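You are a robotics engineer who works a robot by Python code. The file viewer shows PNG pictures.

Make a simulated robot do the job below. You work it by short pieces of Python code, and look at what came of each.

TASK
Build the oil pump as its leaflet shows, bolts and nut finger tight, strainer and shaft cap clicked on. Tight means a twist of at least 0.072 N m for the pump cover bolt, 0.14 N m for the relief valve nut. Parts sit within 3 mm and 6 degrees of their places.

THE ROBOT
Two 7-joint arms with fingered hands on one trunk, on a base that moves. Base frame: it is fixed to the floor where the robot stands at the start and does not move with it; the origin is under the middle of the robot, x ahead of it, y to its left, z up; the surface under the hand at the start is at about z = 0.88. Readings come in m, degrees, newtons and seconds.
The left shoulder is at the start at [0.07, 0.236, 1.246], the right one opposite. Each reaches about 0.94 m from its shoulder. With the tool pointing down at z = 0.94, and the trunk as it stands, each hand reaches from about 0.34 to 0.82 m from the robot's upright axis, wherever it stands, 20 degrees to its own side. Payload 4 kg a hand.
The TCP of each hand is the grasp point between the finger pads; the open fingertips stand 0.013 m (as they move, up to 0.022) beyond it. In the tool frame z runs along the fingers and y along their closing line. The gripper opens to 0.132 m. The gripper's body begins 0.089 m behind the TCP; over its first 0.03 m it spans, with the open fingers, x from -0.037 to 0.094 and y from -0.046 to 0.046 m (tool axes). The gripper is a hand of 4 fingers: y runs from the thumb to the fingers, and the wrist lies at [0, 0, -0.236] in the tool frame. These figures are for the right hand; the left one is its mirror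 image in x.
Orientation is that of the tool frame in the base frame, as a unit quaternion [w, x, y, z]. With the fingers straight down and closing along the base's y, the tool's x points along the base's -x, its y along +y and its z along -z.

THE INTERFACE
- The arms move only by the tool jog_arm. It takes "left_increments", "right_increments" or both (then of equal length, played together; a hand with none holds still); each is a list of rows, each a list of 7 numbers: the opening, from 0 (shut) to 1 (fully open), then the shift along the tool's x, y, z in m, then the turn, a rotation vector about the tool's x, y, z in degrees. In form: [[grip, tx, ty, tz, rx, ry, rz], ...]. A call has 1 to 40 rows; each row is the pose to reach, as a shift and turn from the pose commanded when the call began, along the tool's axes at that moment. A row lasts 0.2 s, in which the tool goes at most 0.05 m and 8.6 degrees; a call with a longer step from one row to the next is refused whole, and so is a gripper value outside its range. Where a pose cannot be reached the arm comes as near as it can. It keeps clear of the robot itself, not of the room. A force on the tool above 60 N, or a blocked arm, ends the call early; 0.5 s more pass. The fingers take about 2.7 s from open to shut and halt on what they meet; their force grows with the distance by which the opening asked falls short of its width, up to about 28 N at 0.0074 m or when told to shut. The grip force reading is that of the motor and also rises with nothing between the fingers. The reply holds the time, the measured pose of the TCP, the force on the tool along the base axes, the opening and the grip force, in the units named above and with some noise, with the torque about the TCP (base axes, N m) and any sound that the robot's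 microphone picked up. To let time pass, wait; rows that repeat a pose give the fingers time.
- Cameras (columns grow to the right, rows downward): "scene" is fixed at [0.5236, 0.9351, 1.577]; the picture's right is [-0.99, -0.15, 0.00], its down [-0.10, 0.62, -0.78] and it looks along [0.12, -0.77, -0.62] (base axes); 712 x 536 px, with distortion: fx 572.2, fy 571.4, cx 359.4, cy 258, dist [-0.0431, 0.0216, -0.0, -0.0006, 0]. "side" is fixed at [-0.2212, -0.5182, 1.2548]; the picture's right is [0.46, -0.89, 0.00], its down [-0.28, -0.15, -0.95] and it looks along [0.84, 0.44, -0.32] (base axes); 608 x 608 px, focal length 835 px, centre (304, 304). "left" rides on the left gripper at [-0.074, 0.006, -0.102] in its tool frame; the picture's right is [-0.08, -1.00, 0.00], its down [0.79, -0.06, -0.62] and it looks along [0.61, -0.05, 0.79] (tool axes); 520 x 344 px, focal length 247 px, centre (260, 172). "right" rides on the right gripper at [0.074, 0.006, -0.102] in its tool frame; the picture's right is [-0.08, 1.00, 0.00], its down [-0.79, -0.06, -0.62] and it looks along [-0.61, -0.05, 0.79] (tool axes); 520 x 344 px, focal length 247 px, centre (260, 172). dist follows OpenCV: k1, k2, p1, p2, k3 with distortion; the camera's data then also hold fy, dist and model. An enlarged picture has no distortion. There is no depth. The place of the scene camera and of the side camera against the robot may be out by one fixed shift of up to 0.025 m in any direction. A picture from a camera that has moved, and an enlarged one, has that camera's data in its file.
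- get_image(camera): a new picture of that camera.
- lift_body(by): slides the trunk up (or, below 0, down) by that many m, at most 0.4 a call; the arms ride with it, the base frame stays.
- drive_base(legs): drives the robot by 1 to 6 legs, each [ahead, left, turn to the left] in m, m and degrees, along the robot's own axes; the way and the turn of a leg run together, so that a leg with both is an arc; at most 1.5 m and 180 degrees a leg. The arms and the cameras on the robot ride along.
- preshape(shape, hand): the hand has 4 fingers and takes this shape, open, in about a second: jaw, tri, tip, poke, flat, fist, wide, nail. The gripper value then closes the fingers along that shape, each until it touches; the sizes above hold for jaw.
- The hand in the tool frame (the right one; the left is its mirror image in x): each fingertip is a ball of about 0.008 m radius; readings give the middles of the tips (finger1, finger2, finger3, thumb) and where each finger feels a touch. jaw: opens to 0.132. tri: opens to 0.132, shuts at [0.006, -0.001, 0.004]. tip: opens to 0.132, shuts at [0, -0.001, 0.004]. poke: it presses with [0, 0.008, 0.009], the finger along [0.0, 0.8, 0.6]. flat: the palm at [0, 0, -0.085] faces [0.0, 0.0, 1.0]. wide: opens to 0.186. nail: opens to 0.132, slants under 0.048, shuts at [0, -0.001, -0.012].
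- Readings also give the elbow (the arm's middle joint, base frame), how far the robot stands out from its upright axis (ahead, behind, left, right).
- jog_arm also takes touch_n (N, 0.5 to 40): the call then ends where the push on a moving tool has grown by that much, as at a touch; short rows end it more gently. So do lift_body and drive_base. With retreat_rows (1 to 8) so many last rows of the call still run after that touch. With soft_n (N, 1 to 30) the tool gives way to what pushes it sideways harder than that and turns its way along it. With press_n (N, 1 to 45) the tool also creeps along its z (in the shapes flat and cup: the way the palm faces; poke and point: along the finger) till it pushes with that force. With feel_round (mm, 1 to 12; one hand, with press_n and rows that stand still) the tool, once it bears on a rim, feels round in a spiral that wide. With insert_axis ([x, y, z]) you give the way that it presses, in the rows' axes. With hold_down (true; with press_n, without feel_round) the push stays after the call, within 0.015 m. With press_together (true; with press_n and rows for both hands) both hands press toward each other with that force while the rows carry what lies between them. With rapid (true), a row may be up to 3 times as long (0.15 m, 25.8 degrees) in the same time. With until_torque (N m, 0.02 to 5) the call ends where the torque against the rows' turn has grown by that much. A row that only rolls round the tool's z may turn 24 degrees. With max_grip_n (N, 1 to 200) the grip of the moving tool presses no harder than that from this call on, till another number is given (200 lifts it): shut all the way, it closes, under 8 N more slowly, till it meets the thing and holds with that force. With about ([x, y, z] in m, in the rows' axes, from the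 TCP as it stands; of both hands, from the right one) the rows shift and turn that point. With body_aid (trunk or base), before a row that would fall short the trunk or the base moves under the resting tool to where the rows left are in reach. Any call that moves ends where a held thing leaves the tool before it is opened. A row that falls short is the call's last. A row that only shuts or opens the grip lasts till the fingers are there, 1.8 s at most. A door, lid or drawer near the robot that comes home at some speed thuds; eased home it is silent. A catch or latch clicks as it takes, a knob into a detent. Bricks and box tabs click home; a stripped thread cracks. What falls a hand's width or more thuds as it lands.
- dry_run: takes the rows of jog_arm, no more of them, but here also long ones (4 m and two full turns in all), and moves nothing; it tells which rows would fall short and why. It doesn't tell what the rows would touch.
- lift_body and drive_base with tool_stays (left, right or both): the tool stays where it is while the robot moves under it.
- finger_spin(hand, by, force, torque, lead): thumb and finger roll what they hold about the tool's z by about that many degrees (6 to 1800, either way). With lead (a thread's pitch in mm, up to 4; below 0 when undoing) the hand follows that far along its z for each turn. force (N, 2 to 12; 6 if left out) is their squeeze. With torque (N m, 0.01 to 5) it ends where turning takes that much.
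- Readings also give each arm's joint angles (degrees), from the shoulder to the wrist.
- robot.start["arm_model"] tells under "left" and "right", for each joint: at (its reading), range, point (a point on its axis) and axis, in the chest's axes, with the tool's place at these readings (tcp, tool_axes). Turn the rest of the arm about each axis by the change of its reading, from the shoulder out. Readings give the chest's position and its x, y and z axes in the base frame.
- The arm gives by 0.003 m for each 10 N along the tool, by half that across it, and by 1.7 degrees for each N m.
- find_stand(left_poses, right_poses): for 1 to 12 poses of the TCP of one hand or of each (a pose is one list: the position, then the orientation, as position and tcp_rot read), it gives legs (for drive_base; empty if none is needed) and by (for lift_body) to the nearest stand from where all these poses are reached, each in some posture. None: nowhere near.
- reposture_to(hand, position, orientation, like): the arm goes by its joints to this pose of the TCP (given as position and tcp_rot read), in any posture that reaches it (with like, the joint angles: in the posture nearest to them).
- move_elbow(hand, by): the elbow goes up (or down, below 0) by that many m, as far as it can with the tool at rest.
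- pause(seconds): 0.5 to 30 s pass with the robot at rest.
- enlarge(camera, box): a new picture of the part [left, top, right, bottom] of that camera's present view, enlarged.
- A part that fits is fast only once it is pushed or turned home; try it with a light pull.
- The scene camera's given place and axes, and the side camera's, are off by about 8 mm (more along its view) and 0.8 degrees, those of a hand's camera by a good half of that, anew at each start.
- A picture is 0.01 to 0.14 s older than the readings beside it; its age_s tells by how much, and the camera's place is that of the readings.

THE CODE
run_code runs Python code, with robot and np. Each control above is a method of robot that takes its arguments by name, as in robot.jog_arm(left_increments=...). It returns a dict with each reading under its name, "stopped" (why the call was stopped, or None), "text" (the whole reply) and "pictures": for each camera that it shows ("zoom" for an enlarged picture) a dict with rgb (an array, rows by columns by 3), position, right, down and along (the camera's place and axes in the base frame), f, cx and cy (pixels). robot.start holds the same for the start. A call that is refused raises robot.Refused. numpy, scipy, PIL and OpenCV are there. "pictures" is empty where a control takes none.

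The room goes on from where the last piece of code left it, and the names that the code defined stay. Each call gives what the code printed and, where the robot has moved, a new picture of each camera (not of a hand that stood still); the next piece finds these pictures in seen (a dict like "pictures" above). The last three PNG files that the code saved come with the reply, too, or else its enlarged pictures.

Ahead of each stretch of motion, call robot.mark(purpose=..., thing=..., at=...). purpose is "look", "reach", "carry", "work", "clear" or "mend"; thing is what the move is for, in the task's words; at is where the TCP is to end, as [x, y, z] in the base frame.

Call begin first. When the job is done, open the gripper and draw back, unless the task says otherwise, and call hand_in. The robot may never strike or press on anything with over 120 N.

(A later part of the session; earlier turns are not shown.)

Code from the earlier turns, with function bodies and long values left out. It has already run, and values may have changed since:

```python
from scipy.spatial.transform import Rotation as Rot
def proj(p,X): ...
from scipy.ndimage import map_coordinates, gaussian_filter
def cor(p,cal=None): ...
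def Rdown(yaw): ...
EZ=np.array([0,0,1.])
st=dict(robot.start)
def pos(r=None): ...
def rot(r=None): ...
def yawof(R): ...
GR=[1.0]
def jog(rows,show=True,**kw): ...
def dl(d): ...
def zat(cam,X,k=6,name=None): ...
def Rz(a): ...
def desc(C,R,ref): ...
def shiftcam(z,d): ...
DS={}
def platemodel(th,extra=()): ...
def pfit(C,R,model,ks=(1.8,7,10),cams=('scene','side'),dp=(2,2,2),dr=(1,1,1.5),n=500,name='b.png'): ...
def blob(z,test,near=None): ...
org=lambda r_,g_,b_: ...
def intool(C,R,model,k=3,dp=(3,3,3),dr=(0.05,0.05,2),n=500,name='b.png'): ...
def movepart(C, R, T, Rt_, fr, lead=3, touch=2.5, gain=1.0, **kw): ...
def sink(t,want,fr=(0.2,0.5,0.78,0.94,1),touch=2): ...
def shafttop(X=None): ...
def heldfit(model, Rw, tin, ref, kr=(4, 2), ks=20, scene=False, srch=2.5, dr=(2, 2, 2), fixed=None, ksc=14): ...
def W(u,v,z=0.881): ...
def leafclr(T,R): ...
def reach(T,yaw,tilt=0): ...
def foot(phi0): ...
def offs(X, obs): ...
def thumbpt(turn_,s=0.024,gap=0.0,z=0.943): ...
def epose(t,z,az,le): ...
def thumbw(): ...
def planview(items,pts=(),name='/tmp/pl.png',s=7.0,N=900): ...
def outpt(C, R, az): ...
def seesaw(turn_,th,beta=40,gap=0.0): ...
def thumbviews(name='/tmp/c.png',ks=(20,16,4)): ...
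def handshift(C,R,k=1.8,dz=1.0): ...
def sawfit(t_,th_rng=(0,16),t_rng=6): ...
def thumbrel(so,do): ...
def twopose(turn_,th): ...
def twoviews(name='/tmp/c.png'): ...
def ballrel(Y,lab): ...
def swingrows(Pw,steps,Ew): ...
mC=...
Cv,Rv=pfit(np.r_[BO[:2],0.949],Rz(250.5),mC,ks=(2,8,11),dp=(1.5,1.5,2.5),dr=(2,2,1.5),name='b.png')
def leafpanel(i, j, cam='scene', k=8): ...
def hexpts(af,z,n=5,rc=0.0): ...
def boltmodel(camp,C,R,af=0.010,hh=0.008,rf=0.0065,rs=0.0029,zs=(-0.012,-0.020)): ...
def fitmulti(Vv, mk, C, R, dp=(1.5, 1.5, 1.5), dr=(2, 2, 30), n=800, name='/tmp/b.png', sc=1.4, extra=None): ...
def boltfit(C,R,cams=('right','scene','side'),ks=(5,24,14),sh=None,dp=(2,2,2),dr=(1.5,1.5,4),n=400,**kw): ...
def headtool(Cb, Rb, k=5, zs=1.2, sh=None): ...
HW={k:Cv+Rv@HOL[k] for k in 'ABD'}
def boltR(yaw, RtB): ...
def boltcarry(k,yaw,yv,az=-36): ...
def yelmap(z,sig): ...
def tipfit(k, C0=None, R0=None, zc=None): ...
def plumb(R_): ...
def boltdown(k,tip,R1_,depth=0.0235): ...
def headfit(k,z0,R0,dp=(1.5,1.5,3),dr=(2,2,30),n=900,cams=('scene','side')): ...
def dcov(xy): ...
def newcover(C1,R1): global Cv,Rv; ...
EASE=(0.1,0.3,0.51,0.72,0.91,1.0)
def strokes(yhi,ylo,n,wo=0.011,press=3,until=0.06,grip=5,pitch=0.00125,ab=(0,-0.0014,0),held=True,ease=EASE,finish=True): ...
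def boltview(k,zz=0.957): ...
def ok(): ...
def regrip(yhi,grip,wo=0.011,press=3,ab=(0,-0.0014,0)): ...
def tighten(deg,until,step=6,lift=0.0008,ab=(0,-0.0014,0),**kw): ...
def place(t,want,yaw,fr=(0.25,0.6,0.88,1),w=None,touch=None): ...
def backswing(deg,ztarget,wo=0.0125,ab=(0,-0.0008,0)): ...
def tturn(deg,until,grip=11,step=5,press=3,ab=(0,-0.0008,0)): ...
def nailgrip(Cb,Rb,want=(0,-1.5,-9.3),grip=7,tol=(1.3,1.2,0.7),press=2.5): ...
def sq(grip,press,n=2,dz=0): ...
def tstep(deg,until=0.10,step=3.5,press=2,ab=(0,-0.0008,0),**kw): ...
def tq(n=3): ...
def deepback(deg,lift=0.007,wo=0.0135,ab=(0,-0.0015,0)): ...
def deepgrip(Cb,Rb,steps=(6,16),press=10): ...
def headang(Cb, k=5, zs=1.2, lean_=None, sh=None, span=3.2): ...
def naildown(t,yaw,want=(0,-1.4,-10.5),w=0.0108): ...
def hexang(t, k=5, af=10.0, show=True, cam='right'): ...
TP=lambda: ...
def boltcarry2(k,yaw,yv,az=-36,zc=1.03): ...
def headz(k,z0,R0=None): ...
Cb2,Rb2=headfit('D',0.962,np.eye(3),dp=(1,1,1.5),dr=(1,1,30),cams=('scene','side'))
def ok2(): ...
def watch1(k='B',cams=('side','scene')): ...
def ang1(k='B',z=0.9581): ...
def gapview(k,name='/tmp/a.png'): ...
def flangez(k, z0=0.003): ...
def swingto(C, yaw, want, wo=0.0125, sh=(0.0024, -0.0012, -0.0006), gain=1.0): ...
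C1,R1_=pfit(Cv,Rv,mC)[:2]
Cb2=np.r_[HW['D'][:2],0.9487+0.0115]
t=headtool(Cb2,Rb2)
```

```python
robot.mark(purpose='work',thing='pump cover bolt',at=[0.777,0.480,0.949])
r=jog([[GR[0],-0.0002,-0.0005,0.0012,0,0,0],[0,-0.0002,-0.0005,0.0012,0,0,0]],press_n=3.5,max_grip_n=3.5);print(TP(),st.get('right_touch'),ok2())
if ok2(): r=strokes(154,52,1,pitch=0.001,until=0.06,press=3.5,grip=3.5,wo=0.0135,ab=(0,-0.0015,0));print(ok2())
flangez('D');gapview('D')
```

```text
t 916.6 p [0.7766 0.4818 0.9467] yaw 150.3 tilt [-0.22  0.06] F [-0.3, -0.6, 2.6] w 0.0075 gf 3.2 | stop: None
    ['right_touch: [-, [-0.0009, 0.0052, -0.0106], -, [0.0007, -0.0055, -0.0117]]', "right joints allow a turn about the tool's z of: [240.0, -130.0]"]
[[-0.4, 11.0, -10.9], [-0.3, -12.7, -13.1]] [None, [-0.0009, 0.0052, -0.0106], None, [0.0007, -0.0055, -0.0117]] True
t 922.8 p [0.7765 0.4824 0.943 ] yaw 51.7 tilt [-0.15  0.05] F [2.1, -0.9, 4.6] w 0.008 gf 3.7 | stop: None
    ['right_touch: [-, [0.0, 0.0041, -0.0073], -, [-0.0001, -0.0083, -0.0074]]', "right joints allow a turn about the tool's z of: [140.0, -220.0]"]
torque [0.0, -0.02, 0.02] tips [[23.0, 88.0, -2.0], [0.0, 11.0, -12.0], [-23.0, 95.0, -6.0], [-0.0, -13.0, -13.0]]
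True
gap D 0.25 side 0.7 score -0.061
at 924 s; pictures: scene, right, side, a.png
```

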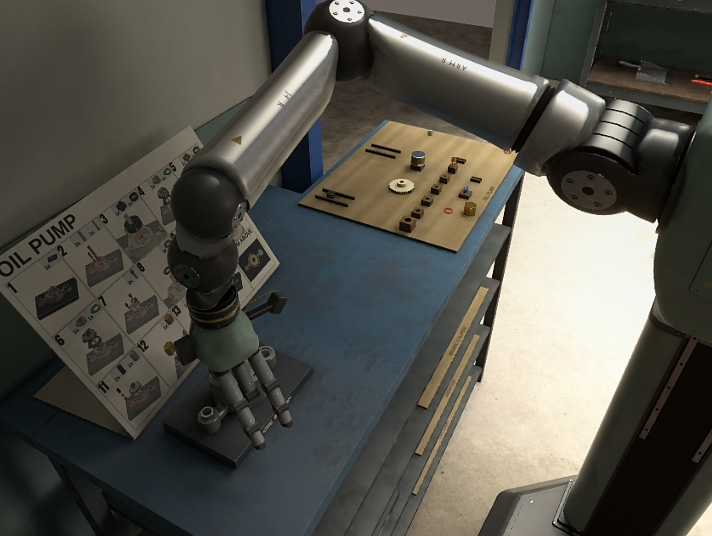

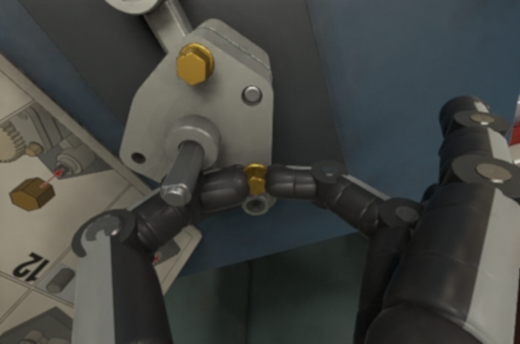

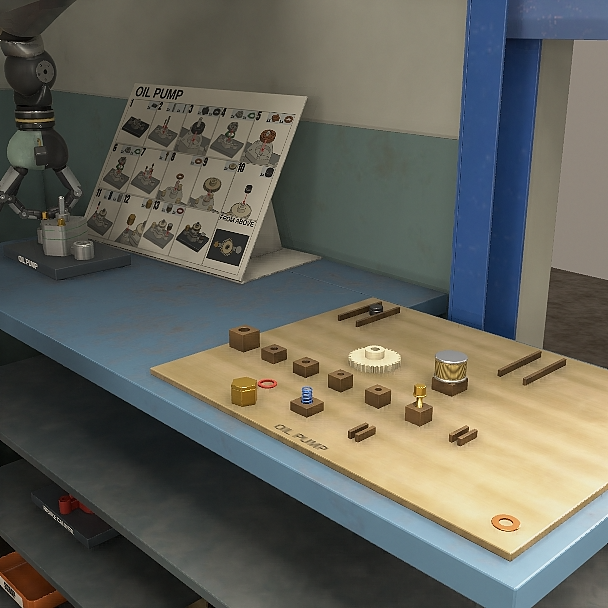

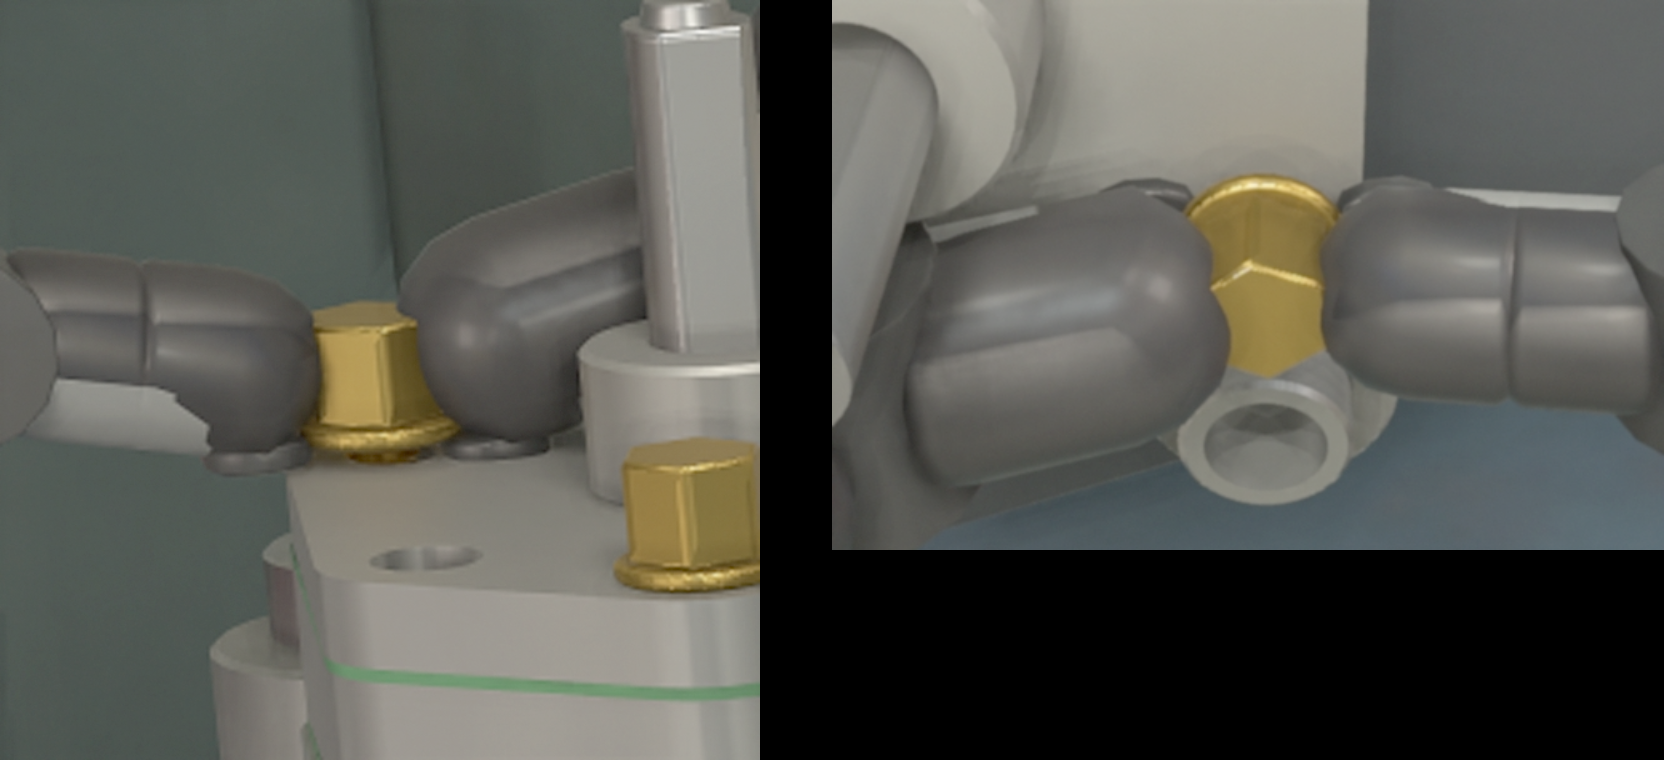

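```python
def strokes3(yhi,ylo,n,wo=0.0135,press=2,until=0.06,grip=4.5,lift=0.002,dz0=0,ab=(0,-0.0015,0),dxy=(0,0),endopen=False):
    y0=yawof(rot());y0+=360*round(((yhi+ylo)/2-y0)/360);rows=[];y=y0;g=wo/0.132
    row=lambda g,y,dz:[float(g),float(dxy[0]),float(dxy[1]),float(dz),0,0,float(y0-y)]
    def sweep(g,ya,yb,z):
        m=abs(yb-ya);fr=EASE if m>75 else (0.2,0.5,0.8,1) if m>40 else (0.5,1) if m>12 else (1,)
        return [row(g,ya+(yb-ya)*f,z) for f in fr]
    for i in range(n):
        rows+=[[float(g),0,0,0,0,0,0] if i==0 else row(g,y,dz0),row(g,y+3,dz0-lift)]+sweep(g,y+3,yhi,dz0-lift)+[row(g,yhi,dz0),row(0,yhi,dz0)]+sweep(0,yhi,ylo,dz0);y=ylo
    if endopen: rows+=[row(g,y,dz0)]
    r=jog(rows,press_n=press,until_torque=until,max_grip_n=grip,about=list(ab));print('torque',st['right_ft_torque'],TP());return r
def flangez(k,z0=0.003,lo=-0.6,hi=5):
    # gap under the flange, from the side camera: the gold outline's lowest arc
    X=np.r_[HW[k][:2],HW[k][2]+z0];z=shiftcam(zat('side',X,40),DS['side']);q=cor(z);camp=q['position']
    v=camp-X;v[2]=0;v/=np.linalg.norm(v);e=np.cross(EZ,v);best=None
    a=np.radians(np.r_[np.linspace(-80,-30,12),np.linspace(30,80,12)]);o=np.cos(a)[:,None]*v+np.sin(a)[:,None]*e
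    gx,gy=yelmap(z,1.5)
    for s in np.arange(-1.5,1.55,0.1):
        for g in np.arange(lo,hi,0.05):
            Pn=HW[k]+e*s*1e-3+[0,0,g*1e-3+0.0002]+o*0.0062;uv=proj(q,Pn);nn=proj(q,Pn+(o*0.5-EZ)*1e-4)-uv;nn/=np.linalg.norm(nn,axis=1)[:,None];co=[uv[:,1]-0.5,uv[:,0]-0.5]
            sc=(map_coordinates(gx,co,order=1)*nn[:,0]+map_coordinates(gy,co,order=1)*nn[:,1]).mean()
            if best is None or sc<best[0]: best=(sc,s,g)
    print('gap',k,round(best[2],2),'side',round(best[1],2),'score',round(best[0],3));return best[2]
flangez('B');flangez('D')
r=strokes3(152,52,2,dz0=-0.002,dxy=(0,-0.0004));print(ok2())
flangez('D');gapview('D')
```

```text
gap B -0.05 side -0.4 score -0.159
gap D 1.4 side -0.1 score -0.097
t 935.6 p [0.7776 0.4824 0.9442] yaw 52.0 tilt [-0.15  0.05] F [1.5, -1.8, 1.9] w 0.0036 gf 4.4 | stop: None
    ['right_touch: [-, [-0.0003, 0.0038, -0.0131], -, [0.0012, -0.0068, -0.0063]]', "right joints allow a turn about the tool's z of: [140.0, -220.0]"]
torque [0.0, -0.06, 0.0] [[0.1, 5.9, -12.8], [-0.5, -11.3, -13.7]]
False
gap D 0.95 side -0.4 score -0.103
at 937 s; pictures: scene, right, side, a.png
```

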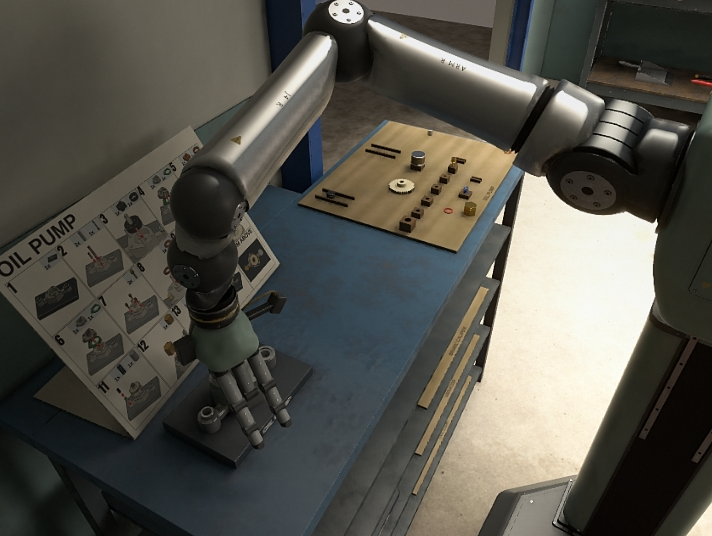

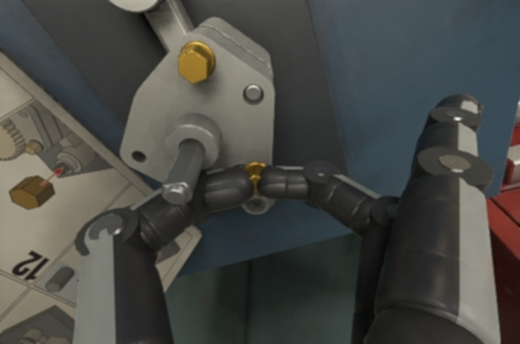

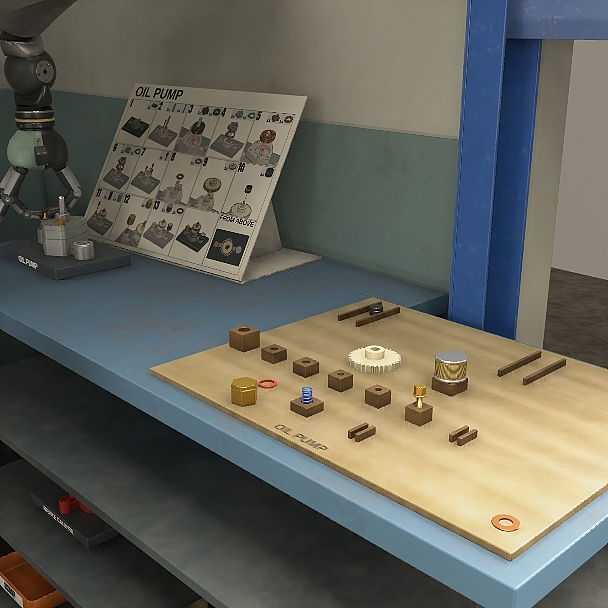

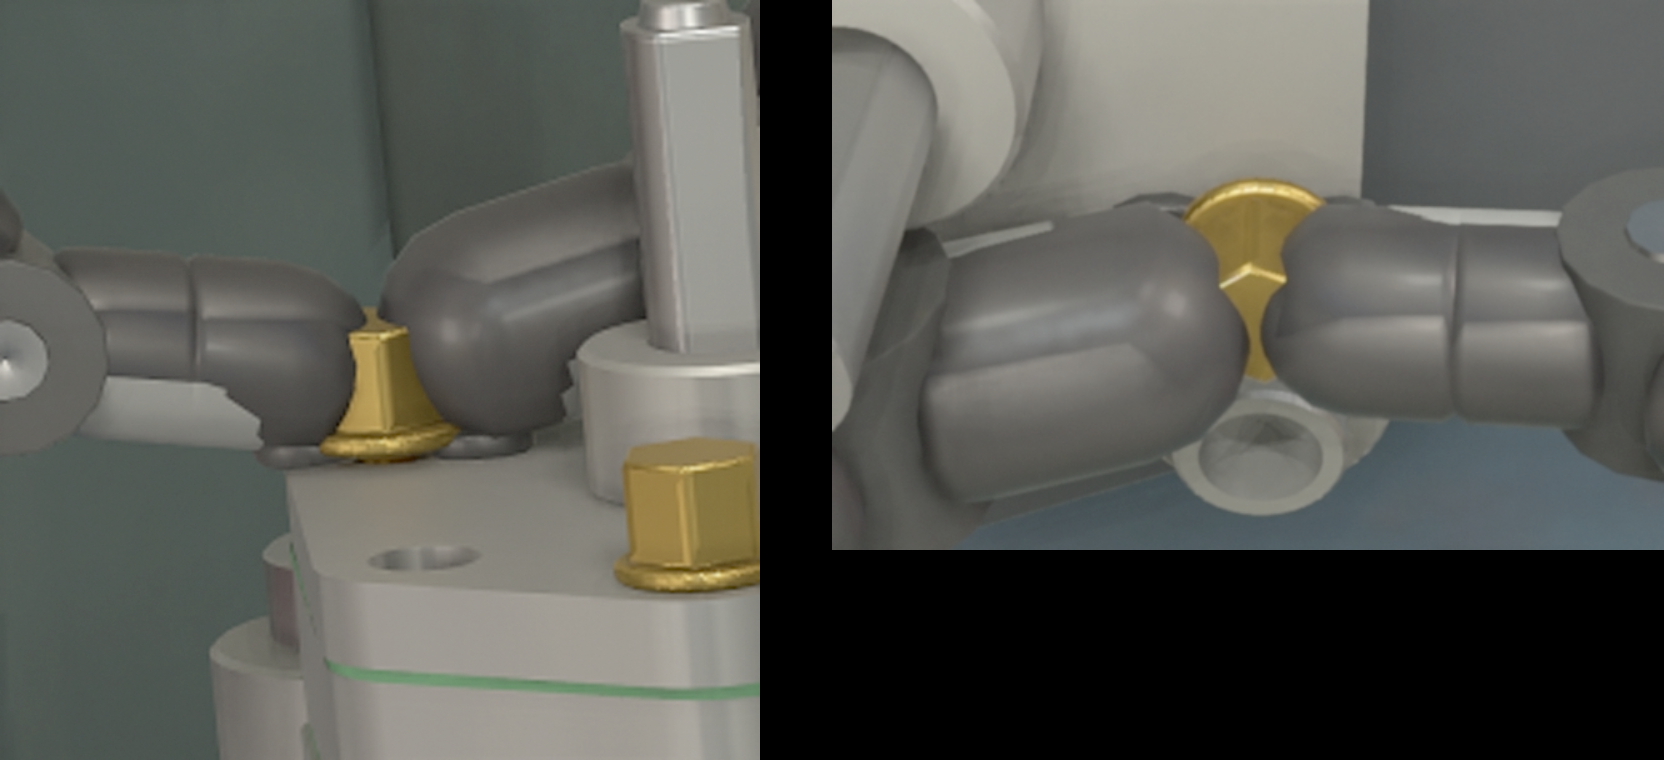

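```python
def ok2():
    tp=np.array(st['right_fingertips'])*1e3;s=tp[1,1]-tp[3,1]
    return (not st['stopped']) and 16.5<s<26 and np.hypot(*st['right_ft_force'][:2])<5
r=strokes3(152,52,2,dz0=0);print(ok2())
flangez('D');gapview('D')
```

```text
t 942.5 p [0.777  0.4843 0.9455] yaw 125.7 tilt [0.31 0.36] F [-1.7, 4.7, -1.0] w 0.005 gf 4.6 | stop: stopped in row 14 (right hand): the held thing left the tool; the commanded pose is now the measured one
    ['right_touch: [-, [0.0017, 0.0075, -0.0116], -, [0.0023, -0.0043, -0.0058]]', "right joints allow a turn about the tool's z of: [220.0, -150.0]", 'stopped in row 14 (right hand): the held thing left the tool; the commanded pose is now the measured one']
torque [-0.11, -0.1, -0.03] [[-0.8, 7.6, -11.6], [1.4, -10.5, -13.0]]
False
gap D 3.95 side -0.7 score -0.008
at 943 s; pictures: scene, right, side, a.png
```

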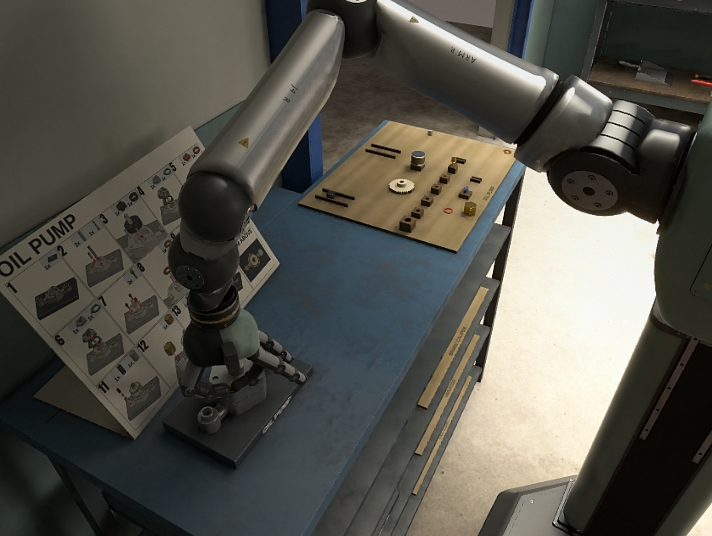

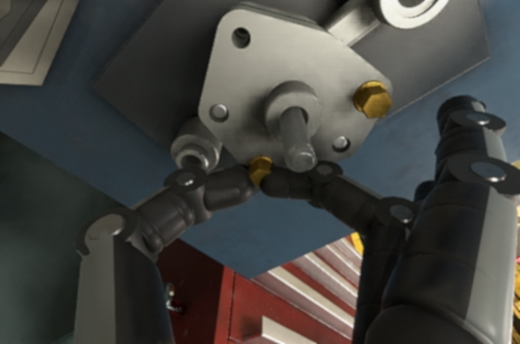

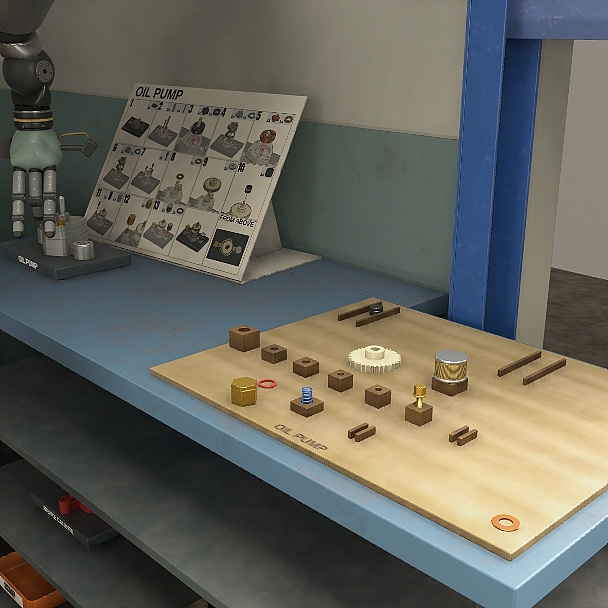

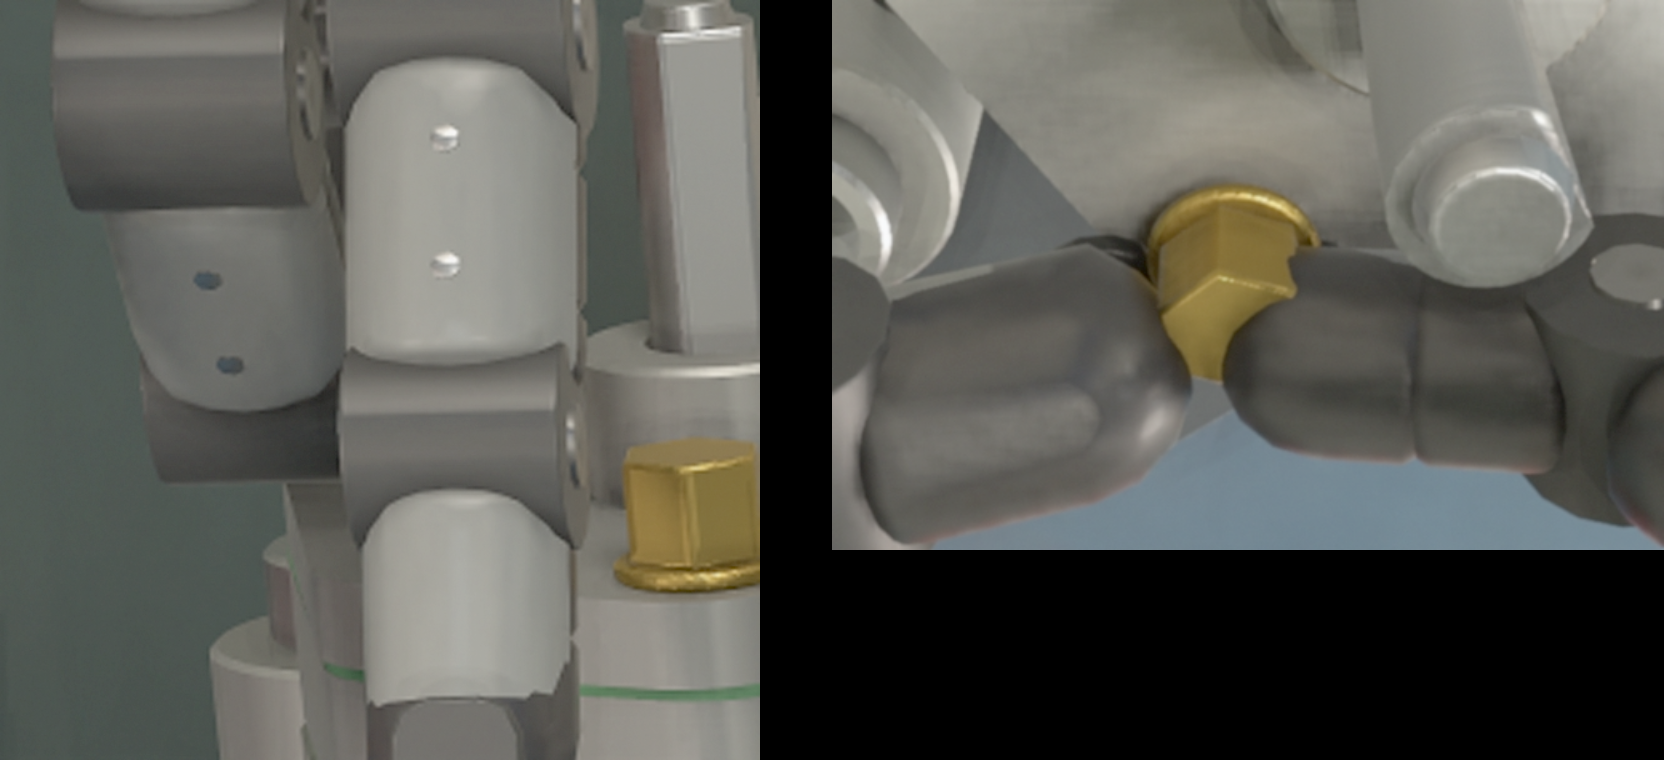

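```python
robot.mark(purpose='mend',thing='pump cover bolt',at=[0.776,0.481,0.947])
g=0.0135/0.132
r=jog([[g,0,0,0,0,0,0],[g,0.002,0.001,-0.001,0,0,0]])
Cb2=np.r_[HW['D'][:2],0.9487+0.0103]
t=headtool(Cb2,Rz(yawof(rot())+30));al,t2=hexang(t);print(TP())
```

```text
t 944.6 p [0.779  0.48   0.9448] yaw 125.6 tilt [0.   0.26] F [0.4, -0.2, -0.3] w 0.0137 gf 0.0 | stop: None
    ["right joints allow a turn about the tool's z of: [220.0, -150.0]"]
head in tool [ -1.87  -0.51 -14.81] shift [ 1.1 -2.3 -0.6]
aligned yaw mod60 39.4 lag -26.3 tool [ -1.81  -0.51 -14.81]
[[0.2, 14.9, -10.6], [0.7, -15.9, -12.1]]
at 945 s; pictures: scene, right, side, b.png
```

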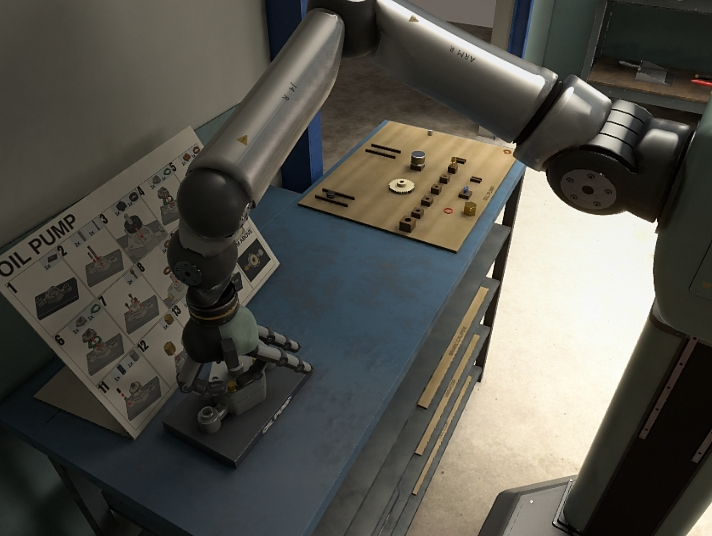

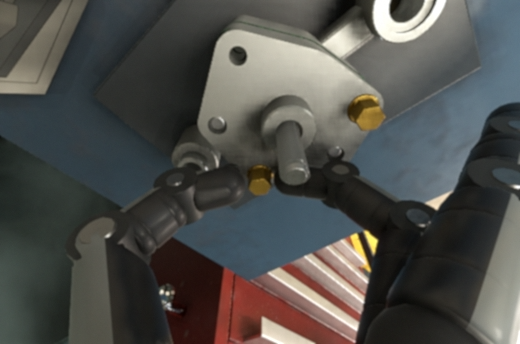

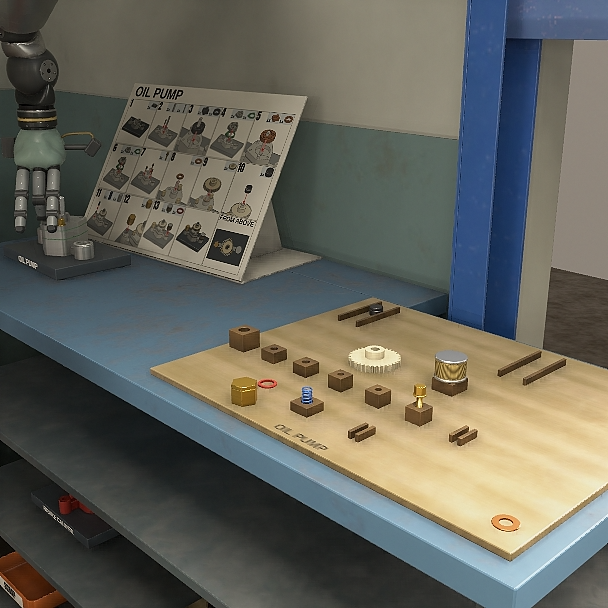

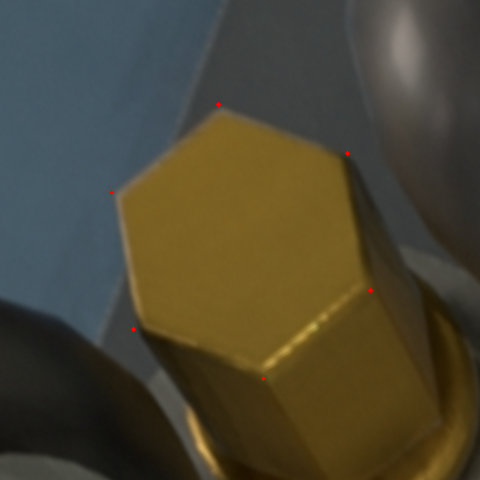

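```python
def recentre(t2,yaw,want,gain=0.8,w=None):
    want=np.array(want)*1e-3;d=(t2-want);d[:2]*=gain;m=(yaw-yawof(rot())+180)%360-180;g=GR[0] if w is None else w/0.132;d=[float(v) for v in d]
    fr=EASE if abs(m)>75 else (0.2,0.5,0.8,1) if abs(m)>40 else (0.5,1) if abs(m)>8 else (1,)
    rows=[[g]+d+[0,0,float(-np.sign(m)*min(4,abs(m)/2))]]+[[g]+d+[0,0,float(-m*f)] for f in fr]
    return jog(rows,about=[float(want[0]),float(want[1]),0])
robot.mark(purpose='work',thing='pump cover bolt',at=[0.777,0.481,0.945])
recentre(t2,152,(0,-1.5,-13.8))
t=headtool(Cb2,Rz(al+30));al,t2=hexang(t);print(TP())
```

```text
t 945.5 p [0.7776 0.4818 0.9479] yaw 152.5 tilt [0.05 0.22] F [-0.3, 1.2, 0.7] w 0.0137 gf 0.1 | stop: None
    ["right joints allow a turn about the tool's z of: [240.0, -120.0]"]
head in tool [ -0.11  -0.04 -12.29] shift [ 1.9 -2.3 -1.2]
aligned yaw mod60 41.0 lag 8.5 tool [ -0.25  -0.07 -12.29]
[[0.2, 14.9, -10.6], [0.7, -15.9, -12.1]]
at 945 s; pictures: scene, right, side, b.png
```

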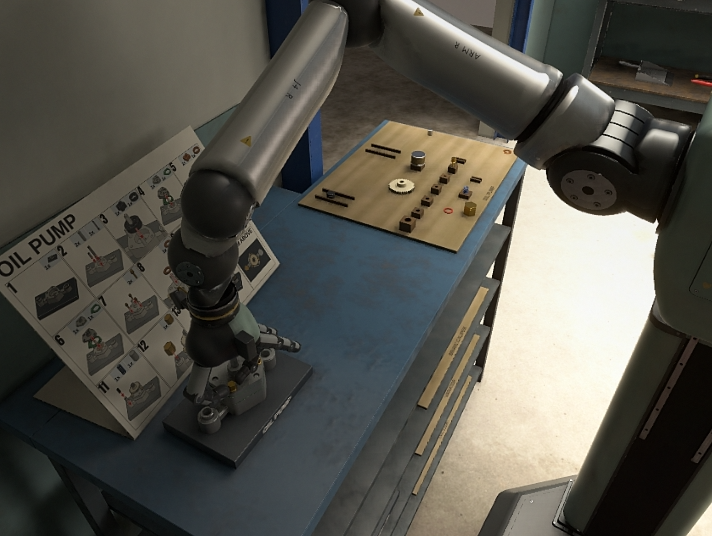

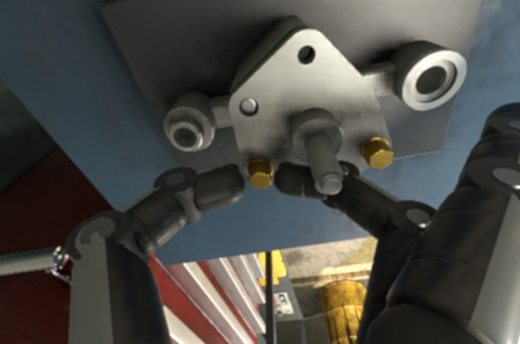

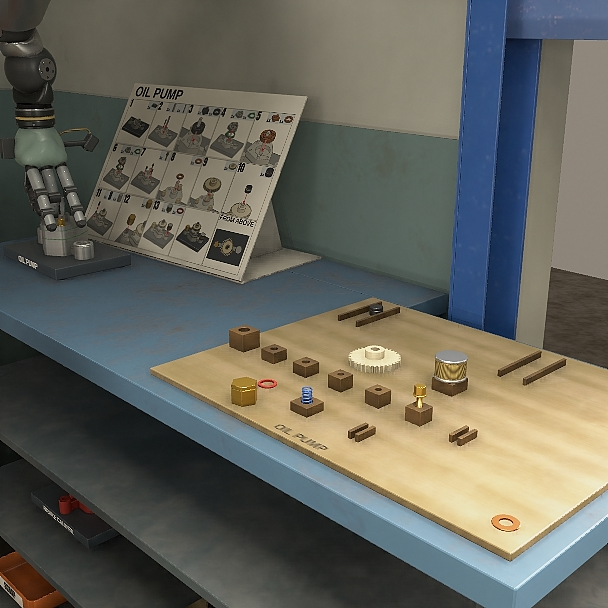

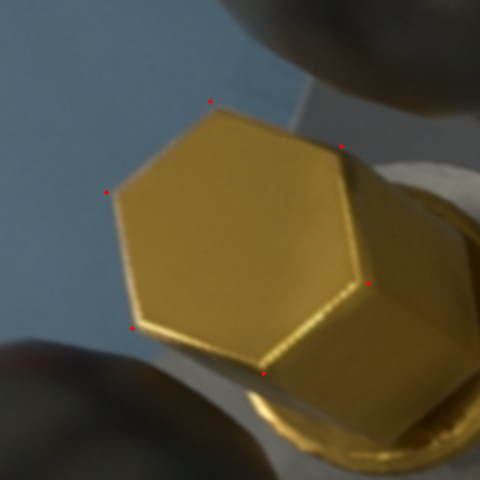

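```python
r=jog([[GR[0],0,0.0005,0.001,0,0,0],[0,0,0.0005,0.001,0,0,0]],press_n=2.5,max_grip_n=4.5);print(TP(),st.get('right_touch'),ok2())
if ok2(): r=strokes(152,52,0,pitch=0.001,until=0.06,press=2.5,grip=4.5,ab=(0,-0.0015,0));print(ok2())
flangez('D')
if ok2(): r=strokes3(153,51,1,press=2.5);print(ok2())
flangez('D');gapview('D')
```

```text
t 947.8 p [0.7771 0.4811 0.9443] yaw 152.1 tilt [0.08 0.33] F [1.2, 1.5, 2.4] w 0.005 gf 4.6 | stop: None
    ['right_touch: [-, [-0.0005, 0.005, -0.0113], -, [-0.0002, -0.0057, -0.0067]]', "right joints allow a turn about the tool's z of: [240.0, -120.0]"]
[[-0.2, 7.2, -12.6], [0.5, -10.4, -13.8]] [None, [-0.0005, 0.005, -0.0113], None, [-0.0002, -0.0057, -0.0067]] True
t 949.5 p [0.7768 0.4816 0.9439] yaw 52.0 tilt [ 0.15 -0.05] F [1.0, -0.7, 1.9] w 0.0042 gf 4.2 | stop: None
    ["right joints allow a turn about the tool's z of: [140.0, -220.0]"]
torque [0.0, 0.01, 0.01] tips [[23.0, 84.0, 1.0], [-0.0, 7.0, -13.0], [-22.0, 84.0, -0.0], [0.0, -10.0, -14.0]]
True
gap D 0.55 side -0.8 score -0.085
t 954.5 p [0.7773 0.4853 0.9437] yaw 126.4 tilt [0.26 1.02] F [0.6, 5.8, 0.1] w 0.0055 gf 4.6 | stop: stopped in row 13 (right hand): the torque grew by the amount asked; the commanded pose is now the measured one
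    ['right_touch: [-, [0.001, 0.0054, -0.012], -, [0.0052, -0.0081, -0.0024]]', "right joints allow a turn about the tool's z of: [220.0, -150.0]", 'stopped in row 13 (right hand): the torque grew by the amount asked; the commanded pose is now the measured one']
torque [0.1, -0.11, 0.07] [[0.2, 8.1, -12.1], [0.4, -13.5, -11.1]]
False
gap D 1.65 side 0.5 score -0.006
at 956 s; pictures: scene, right, side, a.png
```

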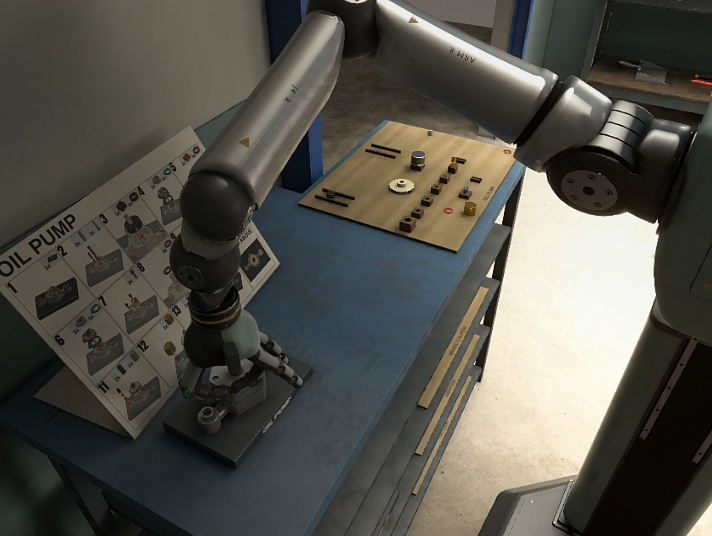

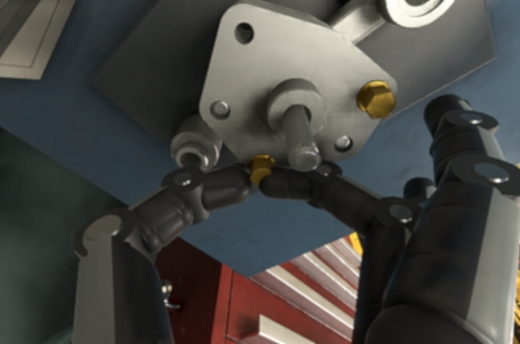

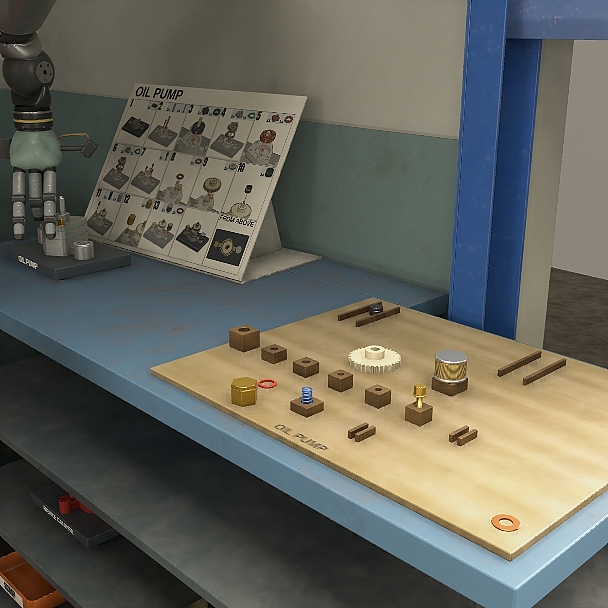

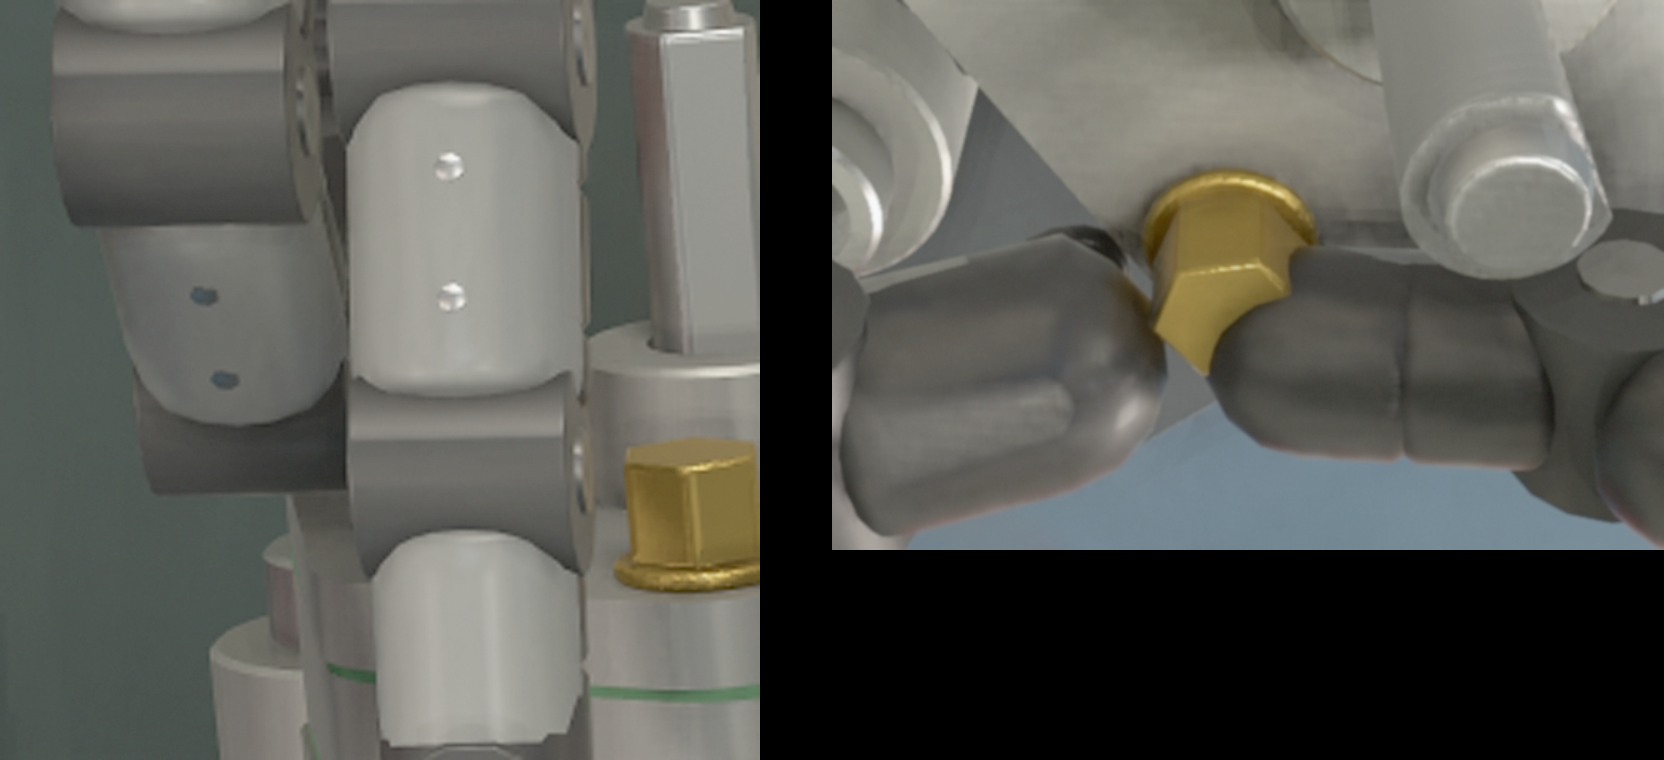

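```python
robot.mark(purpose='mend',thing='pump cover bolt',at=[0.776,0.481,0.947])
g=0.0135/0.132
r=jog([[g,0,0,0,0,0,0],[g,0.0005,0.0003,-0.003,0,0,-4],[g,0.0005,0.0003,-0.003,0,0,-14],[g,0.0005,0.0003,-0.003,0,0,-22]],about=[0,-0.0015,0])
Cb2=np.r_[HW['D'][:2],0.9487+0.010]
t,_,_=headang(Cb2);al,t2=hexang(t);print(TP())
```

```text
t 958.0 p [0.7771 0.4829 0.9477] yaw 148.6 tilt [0.11 0.8 ] F [0.5, 0.3, 1.0] w 0.0133 gf 0.0 | stop: None
    ["right joints allow a turn about the tool's z of: [240.0, -130.0]"]
head in tool [  0.28   0.14 -11.86] shift [ 2.2 -3.  -0.9] aligned yaw mod60 22.0 lag -6.6 score 0.40
aligned yaw mod60 23.6 lag -5.0 tool [  0.16   0.17 -11.85]
[[0.6, 14.5, -11.3], [0.7, -17.4, -13.4]]
at 958 s; pictures: scene, right, side, b.png
```

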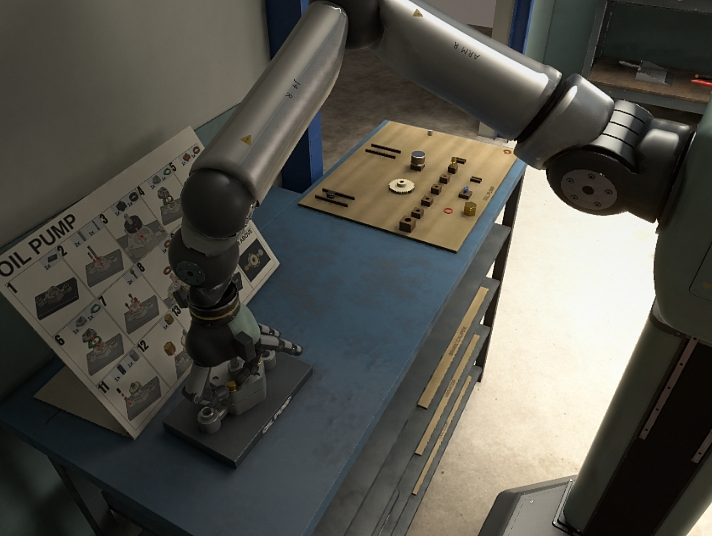

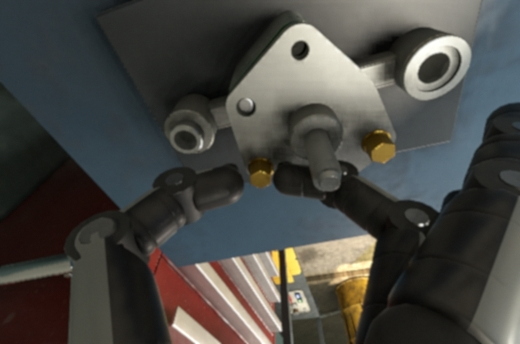

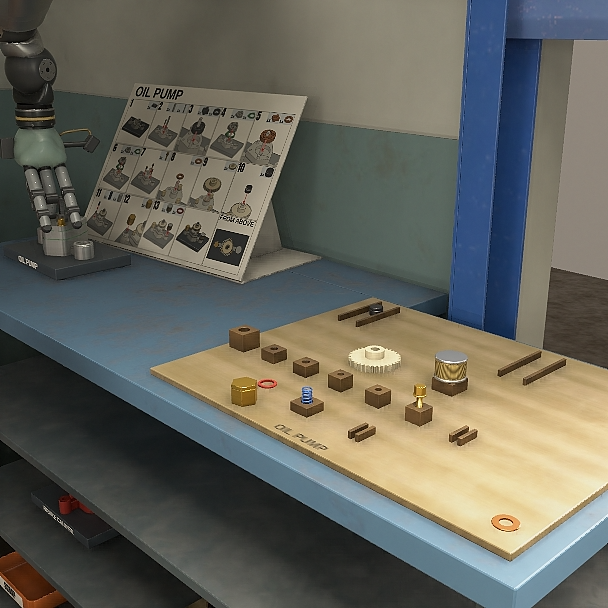

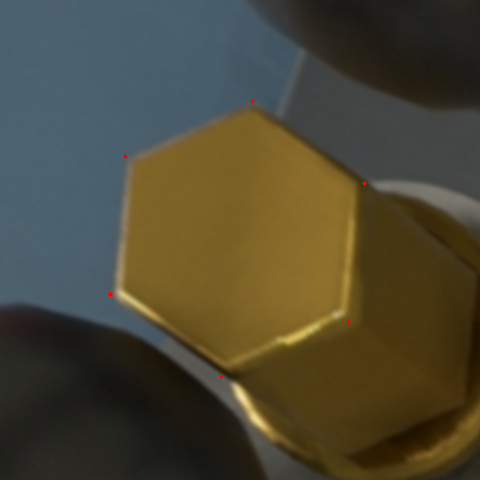

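```python
robot.mark(purpose='work',thing='pump cover bolt',at=[0.777,0.481,0.947])
def strokes4(yhi,ylo,n,first=True,wo=0.0135,until=0.07,grip=4,ab=(0,-0.0015,0),d=(0,0,0),tilt=(0,0),endopen=False):
    # strokes at a fixed height; first: the fingers are open at the stroke's start
    y0=yawof(rot());y0+=360*round(((yhi+ylo)/2-y0)/360);rows=[];y=y0;g=wo/0.132
    row=lambda g,y:[float(g)]+[float(v) for v in d]+[0,0,float(y0-y)]
    def sweep(g,ya,yb):
        m=abs(yb-ya);fr=EASE if m>75 else (0.2,0.5,0.8,1) if m>40 else (0.5,1) if m>12 else (1,)
        return [row(g,ya+(yb-ya)*f) for f in fr]
    for i in range(n):
        if i==0 and first:
            if np.any(d): rows+=[row(GR[0],y)]
        else: rows+=[row(g,y)]+sweep(g,y,yhi);y=yhi
        rows+=[row(0,y)]+sweep(0,y,ylo);y=ylo
    if endopen: rows+=[row(g,y)]
    r=jog(rows,until_torque=until,max_grip_n=grip,about=list(ab));print('torque',st['right_ft_torque'],TP());return r
rv=np.degrees(Rot.from_matrix(rot().T@Rdown(145)).as_rotvec())
r=jog([[GR[0],0.0001,0.0012,0.0006]+[float(v) for v in rv]])
r=strokes4(152,52,1);print(ok2());flangez('D');gapview('D')
```

```text
t 958.9 p [0.7771 0.4812 0.9459] yaw 145.0 tilt [ 0.04 -0.25] F [0.5, 0.6, 0.3] w 0.0133 gf 0.1 | stop: None
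    ["right joints allow a turn about the tool's z of: [240.0, -130.0]"]
t 961.5 p [0.7759 0.4822 0.9455] yaw 52.0 tilt [-0.21 -0.1 ] F [0.7, 0.6, 0.4] w 0.0041 gf 4.4 | stop: None
    ["right joints allow a turn about the tool's z of: [140.0, -220.0]"]
torque [0.04, 0.08, 0.0] [[-0.6, 6.9, -13.0], [-0.4, -10.5, -12.7]]
True
gap D -0.05 side -1.5 score -0.075
at 962 s; pictures: scene, right, side, a.png
```

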